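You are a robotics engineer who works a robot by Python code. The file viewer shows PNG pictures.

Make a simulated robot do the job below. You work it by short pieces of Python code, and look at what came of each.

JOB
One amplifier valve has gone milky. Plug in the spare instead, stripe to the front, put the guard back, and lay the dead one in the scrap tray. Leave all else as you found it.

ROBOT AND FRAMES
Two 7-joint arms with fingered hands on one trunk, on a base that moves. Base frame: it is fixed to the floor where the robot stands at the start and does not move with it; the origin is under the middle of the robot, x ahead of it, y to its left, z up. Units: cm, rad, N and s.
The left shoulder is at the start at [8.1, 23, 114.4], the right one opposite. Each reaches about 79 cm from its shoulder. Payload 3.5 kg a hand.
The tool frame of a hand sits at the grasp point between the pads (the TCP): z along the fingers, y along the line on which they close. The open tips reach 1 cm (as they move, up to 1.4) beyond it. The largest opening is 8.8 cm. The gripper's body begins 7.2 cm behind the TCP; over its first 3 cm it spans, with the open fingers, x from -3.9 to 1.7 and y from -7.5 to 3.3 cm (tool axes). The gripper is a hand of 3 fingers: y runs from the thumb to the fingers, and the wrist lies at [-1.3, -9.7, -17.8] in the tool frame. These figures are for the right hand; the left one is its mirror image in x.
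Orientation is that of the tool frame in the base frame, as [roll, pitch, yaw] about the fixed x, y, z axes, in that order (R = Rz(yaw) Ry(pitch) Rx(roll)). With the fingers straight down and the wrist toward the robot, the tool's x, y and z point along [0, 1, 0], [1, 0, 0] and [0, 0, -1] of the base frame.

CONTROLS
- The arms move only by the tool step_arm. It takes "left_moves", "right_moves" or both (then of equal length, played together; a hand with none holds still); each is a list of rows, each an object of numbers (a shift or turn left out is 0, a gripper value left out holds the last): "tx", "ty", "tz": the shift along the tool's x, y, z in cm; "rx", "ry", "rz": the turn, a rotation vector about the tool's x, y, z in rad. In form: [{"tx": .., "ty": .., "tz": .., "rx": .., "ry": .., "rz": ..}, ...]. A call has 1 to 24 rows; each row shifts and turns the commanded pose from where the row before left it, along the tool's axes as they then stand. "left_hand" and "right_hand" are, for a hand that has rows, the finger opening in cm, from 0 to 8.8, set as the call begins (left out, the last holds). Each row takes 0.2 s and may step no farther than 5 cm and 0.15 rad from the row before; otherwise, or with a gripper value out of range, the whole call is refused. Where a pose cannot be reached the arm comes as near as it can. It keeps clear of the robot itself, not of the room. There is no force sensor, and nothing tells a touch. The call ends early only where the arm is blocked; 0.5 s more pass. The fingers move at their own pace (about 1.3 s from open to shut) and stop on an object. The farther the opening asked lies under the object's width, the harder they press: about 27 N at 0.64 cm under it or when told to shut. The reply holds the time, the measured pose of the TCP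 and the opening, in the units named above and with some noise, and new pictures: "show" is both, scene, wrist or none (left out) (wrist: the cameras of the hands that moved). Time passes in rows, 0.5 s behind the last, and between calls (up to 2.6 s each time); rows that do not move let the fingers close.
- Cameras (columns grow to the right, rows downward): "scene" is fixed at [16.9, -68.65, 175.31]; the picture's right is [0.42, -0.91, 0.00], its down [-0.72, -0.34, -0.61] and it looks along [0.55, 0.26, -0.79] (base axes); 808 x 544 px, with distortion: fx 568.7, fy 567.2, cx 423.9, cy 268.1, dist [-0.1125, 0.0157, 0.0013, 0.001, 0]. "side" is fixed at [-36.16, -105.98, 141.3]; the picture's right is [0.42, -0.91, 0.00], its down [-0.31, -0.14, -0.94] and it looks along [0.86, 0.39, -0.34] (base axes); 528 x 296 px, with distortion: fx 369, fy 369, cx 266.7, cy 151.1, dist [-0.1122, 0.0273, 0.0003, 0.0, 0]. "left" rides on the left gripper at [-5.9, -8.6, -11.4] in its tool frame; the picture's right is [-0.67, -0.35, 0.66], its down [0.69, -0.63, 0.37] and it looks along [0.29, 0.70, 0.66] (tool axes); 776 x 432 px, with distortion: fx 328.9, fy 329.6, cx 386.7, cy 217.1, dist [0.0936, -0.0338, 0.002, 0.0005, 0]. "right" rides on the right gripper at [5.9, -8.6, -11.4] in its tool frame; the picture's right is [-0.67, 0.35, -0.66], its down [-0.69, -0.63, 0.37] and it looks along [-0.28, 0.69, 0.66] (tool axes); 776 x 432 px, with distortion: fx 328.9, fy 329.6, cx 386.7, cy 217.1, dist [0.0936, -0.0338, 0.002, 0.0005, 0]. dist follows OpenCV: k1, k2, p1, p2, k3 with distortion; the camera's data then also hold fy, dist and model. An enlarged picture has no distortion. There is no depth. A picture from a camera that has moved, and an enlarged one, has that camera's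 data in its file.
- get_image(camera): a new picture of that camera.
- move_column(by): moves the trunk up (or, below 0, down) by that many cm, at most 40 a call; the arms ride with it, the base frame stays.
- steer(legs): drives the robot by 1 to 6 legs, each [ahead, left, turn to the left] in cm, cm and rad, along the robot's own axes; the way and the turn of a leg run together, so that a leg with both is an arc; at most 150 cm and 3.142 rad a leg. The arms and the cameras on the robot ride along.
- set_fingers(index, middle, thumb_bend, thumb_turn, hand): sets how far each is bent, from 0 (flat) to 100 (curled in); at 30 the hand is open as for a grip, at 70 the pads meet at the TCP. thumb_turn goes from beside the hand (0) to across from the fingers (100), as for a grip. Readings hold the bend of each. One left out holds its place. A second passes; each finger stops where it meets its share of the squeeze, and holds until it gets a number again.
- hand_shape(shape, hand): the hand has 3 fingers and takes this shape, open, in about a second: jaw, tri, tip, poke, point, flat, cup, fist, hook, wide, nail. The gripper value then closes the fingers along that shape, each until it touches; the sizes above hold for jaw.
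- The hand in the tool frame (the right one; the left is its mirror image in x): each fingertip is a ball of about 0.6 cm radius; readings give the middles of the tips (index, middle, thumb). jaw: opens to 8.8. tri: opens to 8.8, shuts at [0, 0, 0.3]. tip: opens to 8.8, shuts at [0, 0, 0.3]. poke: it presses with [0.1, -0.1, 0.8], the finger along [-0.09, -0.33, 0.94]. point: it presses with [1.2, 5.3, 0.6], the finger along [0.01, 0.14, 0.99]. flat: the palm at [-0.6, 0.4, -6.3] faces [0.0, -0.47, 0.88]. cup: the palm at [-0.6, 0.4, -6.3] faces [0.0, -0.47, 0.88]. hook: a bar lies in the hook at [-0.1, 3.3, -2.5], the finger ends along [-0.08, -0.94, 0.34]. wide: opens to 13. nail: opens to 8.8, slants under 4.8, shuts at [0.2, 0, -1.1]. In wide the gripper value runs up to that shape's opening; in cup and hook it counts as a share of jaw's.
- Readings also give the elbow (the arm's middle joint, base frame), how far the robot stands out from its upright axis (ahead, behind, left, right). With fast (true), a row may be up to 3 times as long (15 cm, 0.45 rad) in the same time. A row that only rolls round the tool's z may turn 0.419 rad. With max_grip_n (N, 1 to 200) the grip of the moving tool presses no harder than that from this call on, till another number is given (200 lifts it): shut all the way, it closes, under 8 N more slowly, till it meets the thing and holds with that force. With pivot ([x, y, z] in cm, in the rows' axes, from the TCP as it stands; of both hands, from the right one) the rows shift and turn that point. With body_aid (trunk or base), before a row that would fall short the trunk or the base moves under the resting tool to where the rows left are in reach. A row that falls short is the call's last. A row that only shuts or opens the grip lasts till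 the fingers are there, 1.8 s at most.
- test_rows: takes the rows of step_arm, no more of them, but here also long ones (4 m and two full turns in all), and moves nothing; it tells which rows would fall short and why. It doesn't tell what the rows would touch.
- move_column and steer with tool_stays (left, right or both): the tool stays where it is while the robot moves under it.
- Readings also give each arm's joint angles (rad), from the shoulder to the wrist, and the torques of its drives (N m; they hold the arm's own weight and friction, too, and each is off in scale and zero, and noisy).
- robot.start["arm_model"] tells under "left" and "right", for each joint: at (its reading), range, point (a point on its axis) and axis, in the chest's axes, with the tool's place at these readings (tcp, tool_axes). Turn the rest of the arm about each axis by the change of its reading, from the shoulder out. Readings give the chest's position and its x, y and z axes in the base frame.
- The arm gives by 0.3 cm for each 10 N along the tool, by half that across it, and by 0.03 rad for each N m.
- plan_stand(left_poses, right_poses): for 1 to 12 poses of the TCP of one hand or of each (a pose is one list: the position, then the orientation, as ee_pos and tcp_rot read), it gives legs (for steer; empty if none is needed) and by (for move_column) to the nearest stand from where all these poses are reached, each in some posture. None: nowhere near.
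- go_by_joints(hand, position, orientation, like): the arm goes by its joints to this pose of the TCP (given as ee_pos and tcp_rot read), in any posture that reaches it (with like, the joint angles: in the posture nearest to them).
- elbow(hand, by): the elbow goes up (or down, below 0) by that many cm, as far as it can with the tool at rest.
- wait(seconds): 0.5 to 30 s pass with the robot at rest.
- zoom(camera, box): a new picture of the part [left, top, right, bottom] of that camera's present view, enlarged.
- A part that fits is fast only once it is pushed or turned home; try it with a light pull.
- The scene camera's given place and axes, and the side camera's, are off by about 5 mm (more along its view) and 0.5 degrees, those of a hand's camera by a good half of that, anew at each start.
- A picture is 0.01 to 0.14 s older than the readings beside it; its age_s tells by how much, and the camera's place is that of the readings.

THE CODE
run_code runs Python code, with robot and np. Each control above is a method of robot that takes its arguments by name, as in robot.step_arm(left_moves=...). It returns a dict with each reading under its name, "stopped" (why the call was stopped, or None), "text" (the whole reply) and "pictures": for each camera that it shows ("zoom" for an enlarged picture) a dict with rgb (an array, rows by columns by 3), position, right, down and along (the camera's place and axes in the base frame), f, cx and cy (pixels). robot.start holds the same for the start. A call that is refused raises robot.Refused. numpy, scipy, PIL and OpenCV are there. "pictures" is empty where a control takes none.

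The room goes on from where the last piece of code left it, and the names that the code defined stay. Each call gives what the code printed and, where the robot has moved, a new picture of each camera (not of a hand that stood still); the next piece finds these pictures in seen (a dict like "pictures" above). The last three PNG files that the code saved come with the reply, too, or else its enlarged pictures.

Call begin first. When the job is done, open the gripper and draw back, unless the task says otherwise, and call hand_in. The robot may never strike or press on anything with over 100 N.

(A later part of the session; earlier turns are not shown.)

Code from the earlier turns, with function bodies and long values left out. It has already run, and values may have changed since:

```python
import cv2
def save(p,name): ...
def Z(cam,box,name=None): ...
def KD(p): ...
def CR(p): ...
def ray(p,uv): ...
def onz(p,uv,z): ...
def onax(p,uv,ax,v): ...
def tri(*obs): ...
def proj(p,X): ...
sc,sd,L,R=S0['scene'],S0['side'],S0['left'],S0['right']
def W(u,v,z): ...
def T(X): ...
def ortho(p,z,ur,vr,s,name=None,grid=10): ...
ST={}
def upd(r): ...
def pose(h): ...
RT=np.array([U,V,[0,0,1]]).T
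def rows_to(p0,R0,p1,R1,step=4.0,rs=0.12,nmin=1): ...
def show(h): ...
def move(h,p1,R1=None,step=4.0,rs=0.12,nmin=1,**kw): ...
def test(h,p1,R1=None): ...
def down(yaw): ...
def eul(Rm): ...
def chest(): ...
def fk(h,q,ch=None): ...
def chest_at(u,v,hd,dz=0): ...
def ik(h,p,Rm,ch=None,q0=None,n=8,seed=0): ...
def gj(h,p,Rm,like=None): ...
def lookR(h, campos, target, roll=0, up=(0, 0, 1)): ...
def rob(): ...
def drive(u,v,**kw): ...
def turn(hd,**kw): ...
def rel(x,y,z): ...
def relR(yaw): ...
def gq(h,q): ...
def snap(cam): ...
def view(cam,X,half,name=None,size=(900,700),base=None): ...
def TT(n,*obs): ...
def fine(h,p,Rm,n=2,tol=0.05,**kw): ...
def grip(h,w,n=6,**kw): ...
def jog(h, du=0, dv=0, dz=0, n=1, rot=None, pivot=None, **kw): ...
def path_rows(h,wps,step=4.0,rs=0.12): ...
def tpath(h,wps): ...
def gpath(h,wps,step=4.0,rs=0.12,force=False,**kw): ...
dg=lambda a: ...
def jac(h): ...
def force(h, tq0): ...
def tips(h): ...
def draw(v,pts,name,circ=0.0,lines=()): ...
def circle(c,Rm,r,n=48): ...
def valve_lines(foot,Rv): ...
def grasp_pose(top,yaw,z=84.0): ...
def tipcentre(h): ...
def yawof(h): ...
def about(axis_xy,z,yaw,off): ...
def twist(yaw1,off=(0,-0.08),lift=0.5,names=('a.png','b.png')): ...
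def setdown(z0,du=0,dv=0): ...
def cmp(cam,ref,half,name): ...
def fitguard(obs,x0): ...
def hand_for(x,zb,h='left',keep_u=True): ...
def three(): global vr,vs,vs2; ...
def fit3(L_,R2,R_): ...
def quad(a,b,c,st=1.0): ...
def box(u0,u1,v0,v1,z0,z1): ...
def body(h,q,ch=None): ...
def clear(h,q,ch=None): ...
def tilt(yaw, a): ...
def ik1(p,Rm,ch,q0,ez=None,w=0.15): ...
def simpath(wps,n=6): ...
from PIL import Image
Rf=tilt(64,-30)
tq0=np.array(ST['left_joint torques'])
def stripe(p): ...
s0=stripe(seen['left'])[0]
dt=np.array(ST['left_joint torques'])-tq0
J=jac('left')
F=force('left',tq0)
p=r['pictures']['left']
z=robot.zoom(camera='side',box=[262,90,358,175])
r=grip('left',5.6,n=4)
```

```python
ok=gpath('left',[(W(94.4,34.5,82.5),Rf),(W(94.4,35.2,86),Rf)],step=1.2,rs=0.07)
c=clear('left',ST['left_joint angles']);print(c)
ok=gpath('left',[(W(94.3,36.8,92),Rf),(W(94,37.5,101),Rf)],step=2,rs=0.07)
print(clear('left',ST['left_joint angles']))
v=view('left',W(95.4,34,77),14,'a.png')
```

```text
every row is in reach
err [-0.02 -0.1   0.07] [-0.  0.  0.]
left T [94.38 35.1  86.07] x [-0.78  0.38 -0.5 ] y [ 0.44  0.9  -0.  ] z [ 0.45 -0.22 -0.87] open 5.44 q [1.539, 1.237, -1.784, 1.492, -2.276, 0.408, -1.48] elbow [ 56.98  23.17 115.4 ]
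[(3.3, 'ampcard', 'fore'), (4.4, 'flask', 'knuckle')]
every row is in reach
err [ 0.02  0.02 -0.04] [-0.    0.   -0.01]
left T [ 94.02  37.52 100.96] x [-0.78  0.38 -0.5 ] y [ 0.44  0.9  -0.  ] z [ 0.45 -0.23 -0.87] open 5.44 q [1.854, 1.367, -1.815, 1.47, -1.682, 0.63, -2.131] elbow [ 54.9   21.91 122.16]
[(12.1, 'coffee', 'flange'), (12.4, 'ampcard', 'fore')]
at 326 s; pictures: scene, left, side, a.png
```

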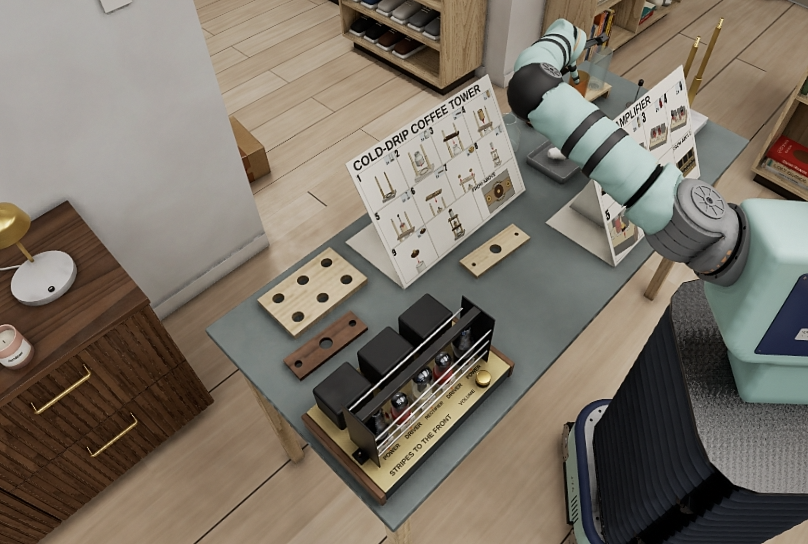

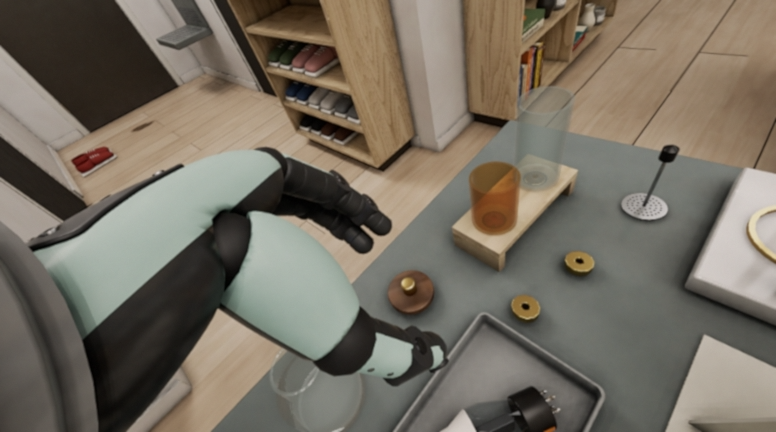

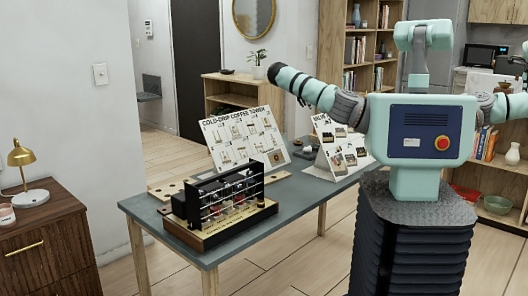

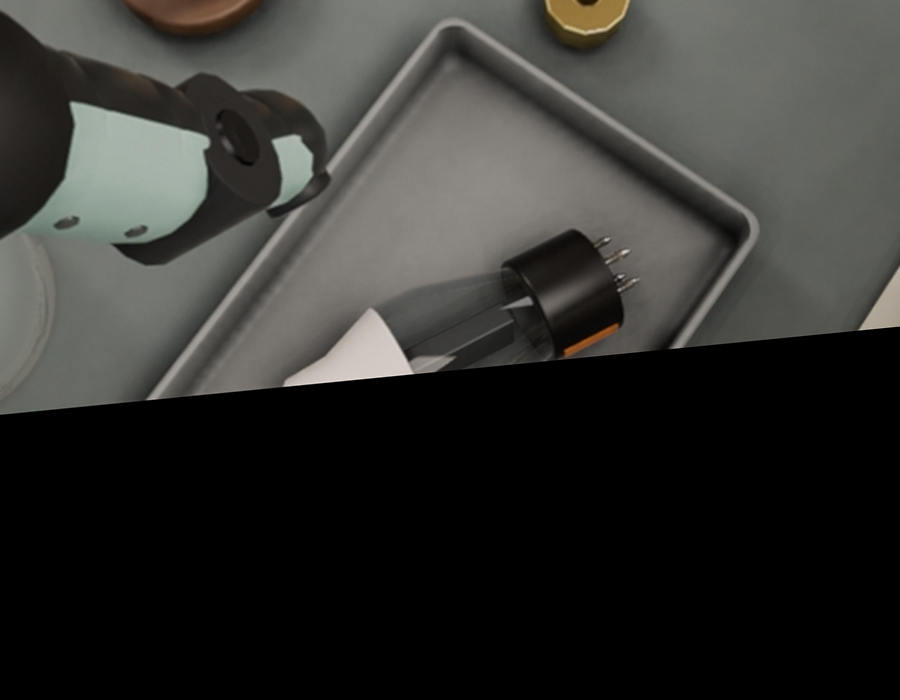

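```python
ok=gpath('left',[(W(93,35,110),Rf),(W(86,24,118),tilt(64,-10))],step=3,rs=0.1)
r=grip('left',8.8,n=5,max_grip_n=200)
print(clear('left',ST['left_joint angles']))
v=view('left',W(95.4,34,77),14,'a.png')
r=drive(62,-62);print(r['stopped']);show('left');show('right')
v=view('scene',W(95.4,34,77),16,'b.png')
v=view('scene',W(19,14,84),22,'c.png')
```

```text
every row is in reach
err [ 0.15 -0.18 -0.18] [0.01 0.   0.  ]
left T [ 86.15  23.82 117.82] x [-0.89  0.43 -0.17] y [0.44 0.9  0.01] z [ 0.15 -0.07 -0.99] open 5.44 q [2.541, 1.501, -1.93, 1.899, -1.983, 1.538, -2.26] elbow [ 49.28  17.15 131.3 ]
opening 8.68 tips [[-0.55, 4.85, 0.17], [0.93, 5.01, 0.38], [0.01, -5.03, 0.06]] bend [31.0, 30.0, 33.0, 98.0]
[(15.0, 'ampcard', 'tips'), (26.6, 'guard', 'upper')]
[-22.080085954116363, -23.131095842925436, 0.0] -> [ 62.36 -62.64   0.69]
None
left T [ 84.58  -8.93 118.06] x [-0.89  0.43 -0.17] y [0.44 0.9  0.01] z [ 0.15 -0.07 -0.99] open 8.68 q [2.543, 1.503, -1.93, 1.901, -1.981, 1.538, -2.26] elbow [ 47.21 -15.39 131.58]
right T [125.27 -83.59 116.  ] x [-0.  1. -0.] y [1. 0. 0.] z [ 0.  0. -1.] open 8.78 q [2.059, 2.26, -1.412, 1.909, -2.278, 1.892, -3.016] elbow [  96.45 -101.66  120.74]
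at 333 s; pictures: scene, right, left, side, a.png, b.png, c.png
```

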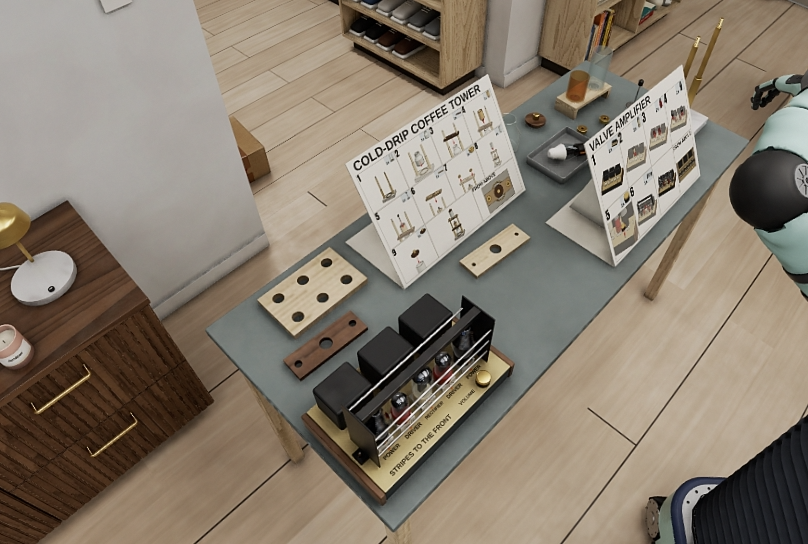

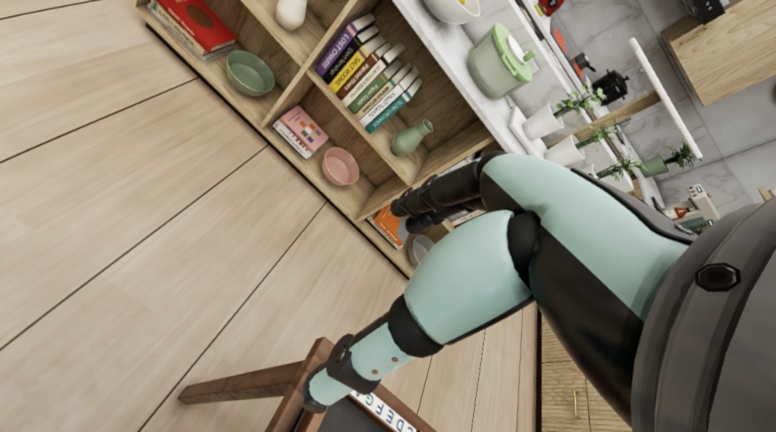

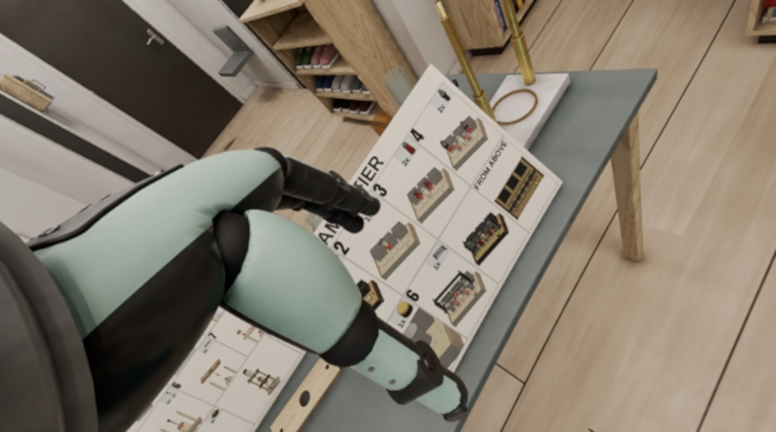

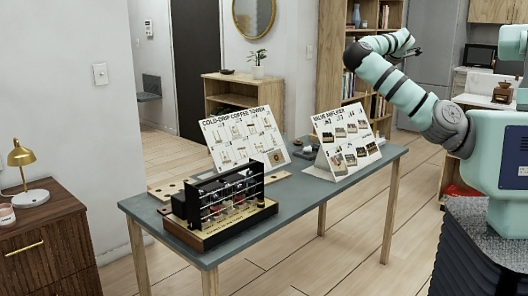

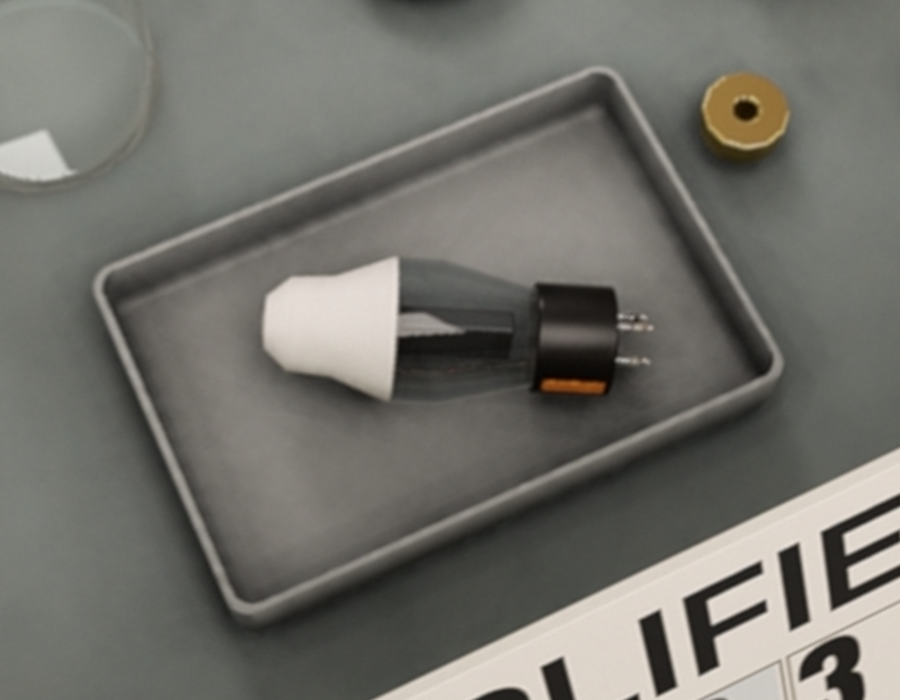

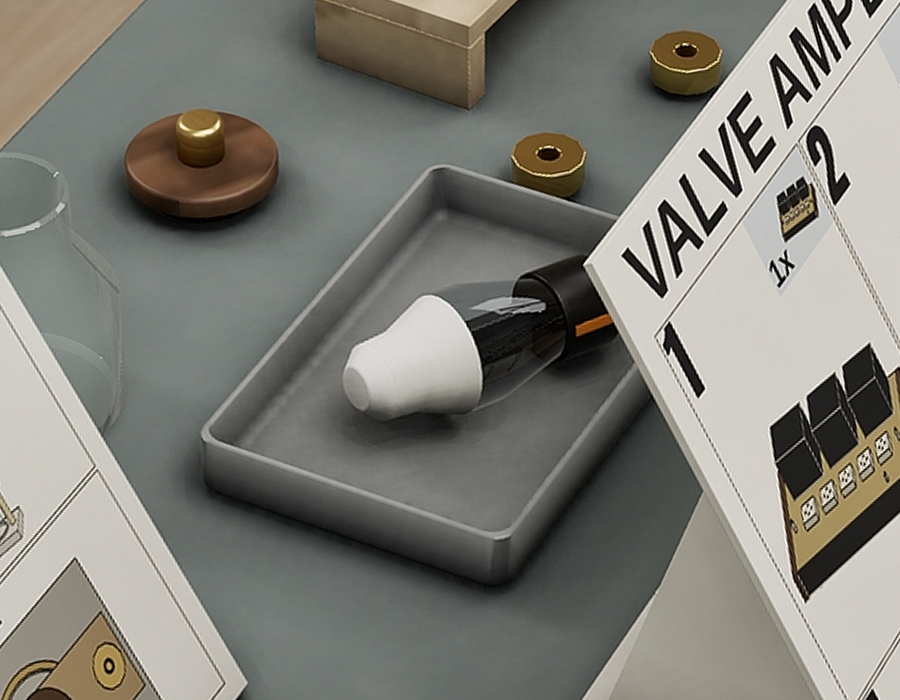

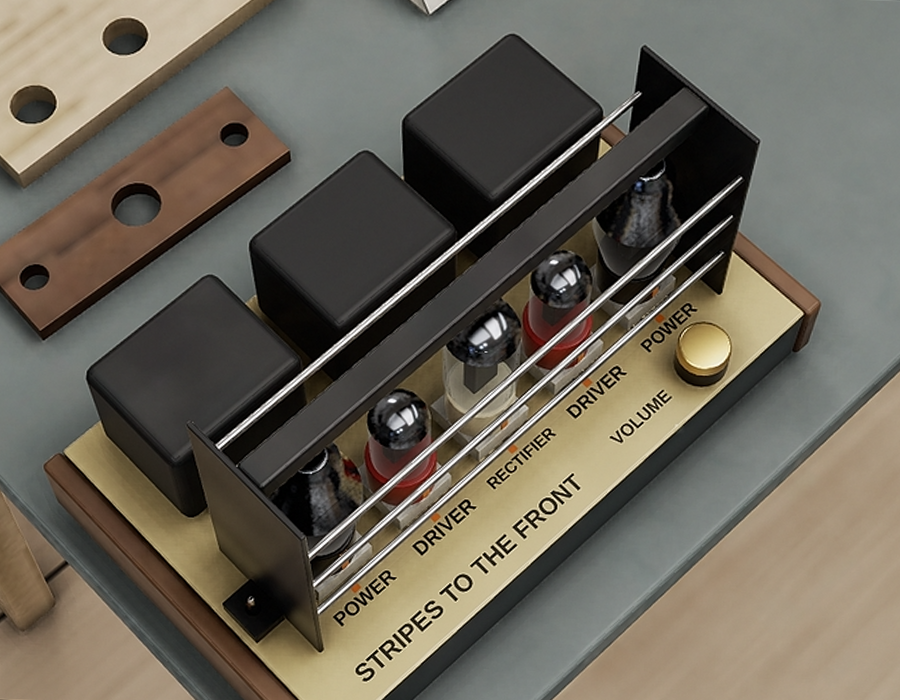

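```python
upd(robot.wait(seconds=3))
s2=snap('scene')
a=np.asarray(sc['rgb']).astype(np.float32);b=np.asarray(s2['rgb']).astype(np.float32)
d=np.abs(cv2.GaussianBlur(a,(0,0),1)-cv2.GaussianBlur(b,(0,0),1)*a.mean()/b.mean()).max(2)
Image.fromarray(np.vstack([np.hstack([a,b]).astype(np.uint8)])).save('a.png')
Image.fromarray(np.clip(d*4,0,255).astype(np.uint8)).resize((1212,816)).save('b.png')
v=view('side',W(19,12,86),20,'c.png')
```

```text
at 336 s; pictures: scene, side, a.png, b.png, c.png
```

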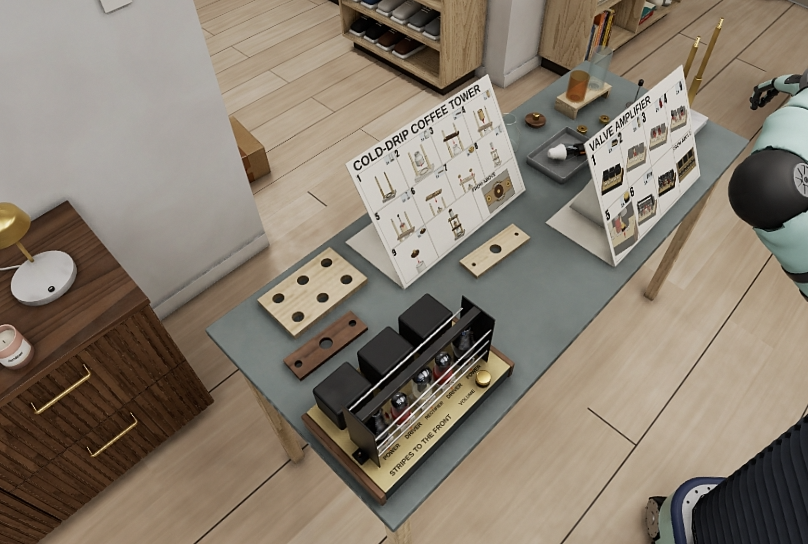

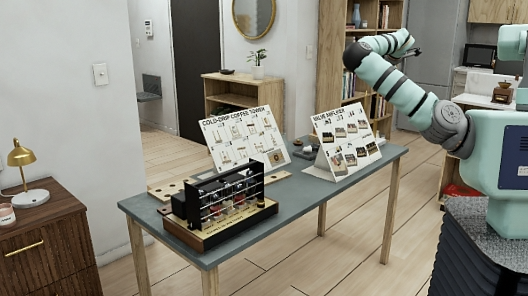

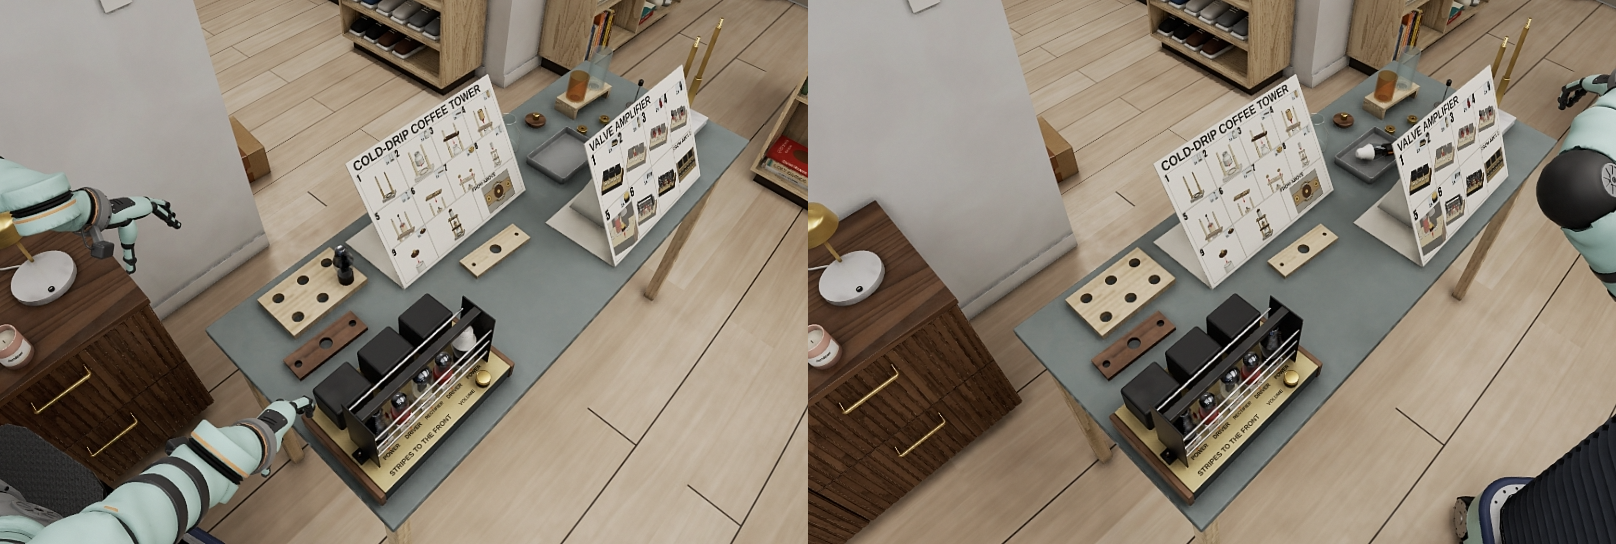

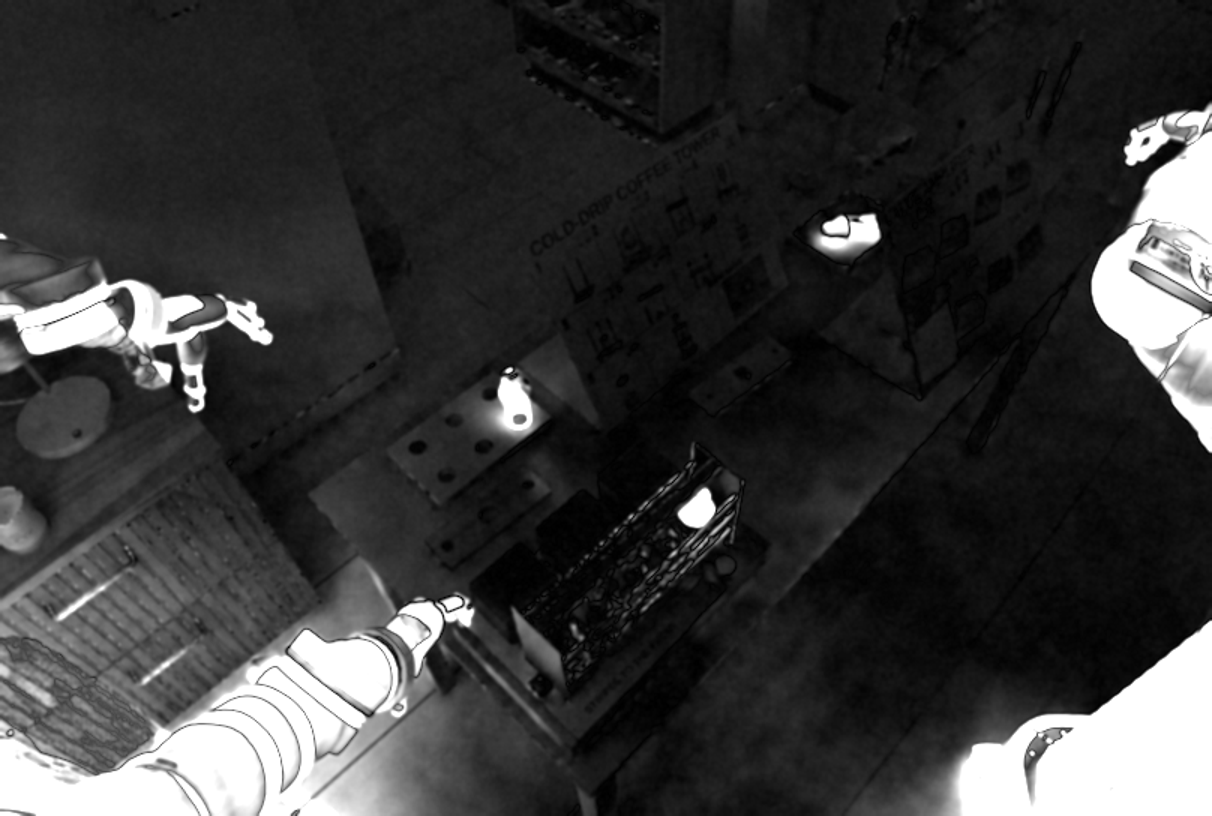

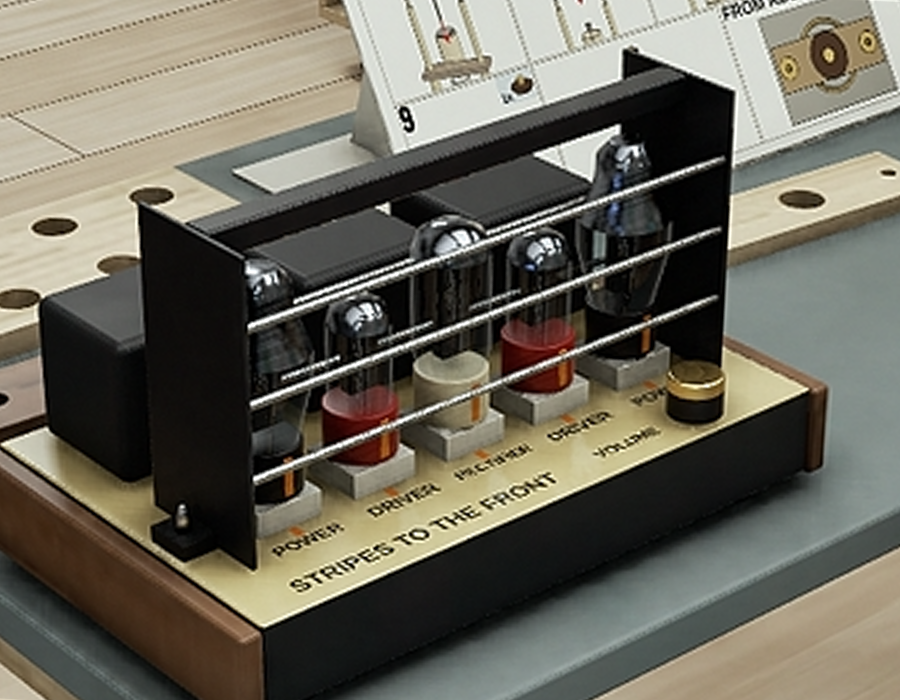

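Request:
hand_in()

```text
Handed in.
```

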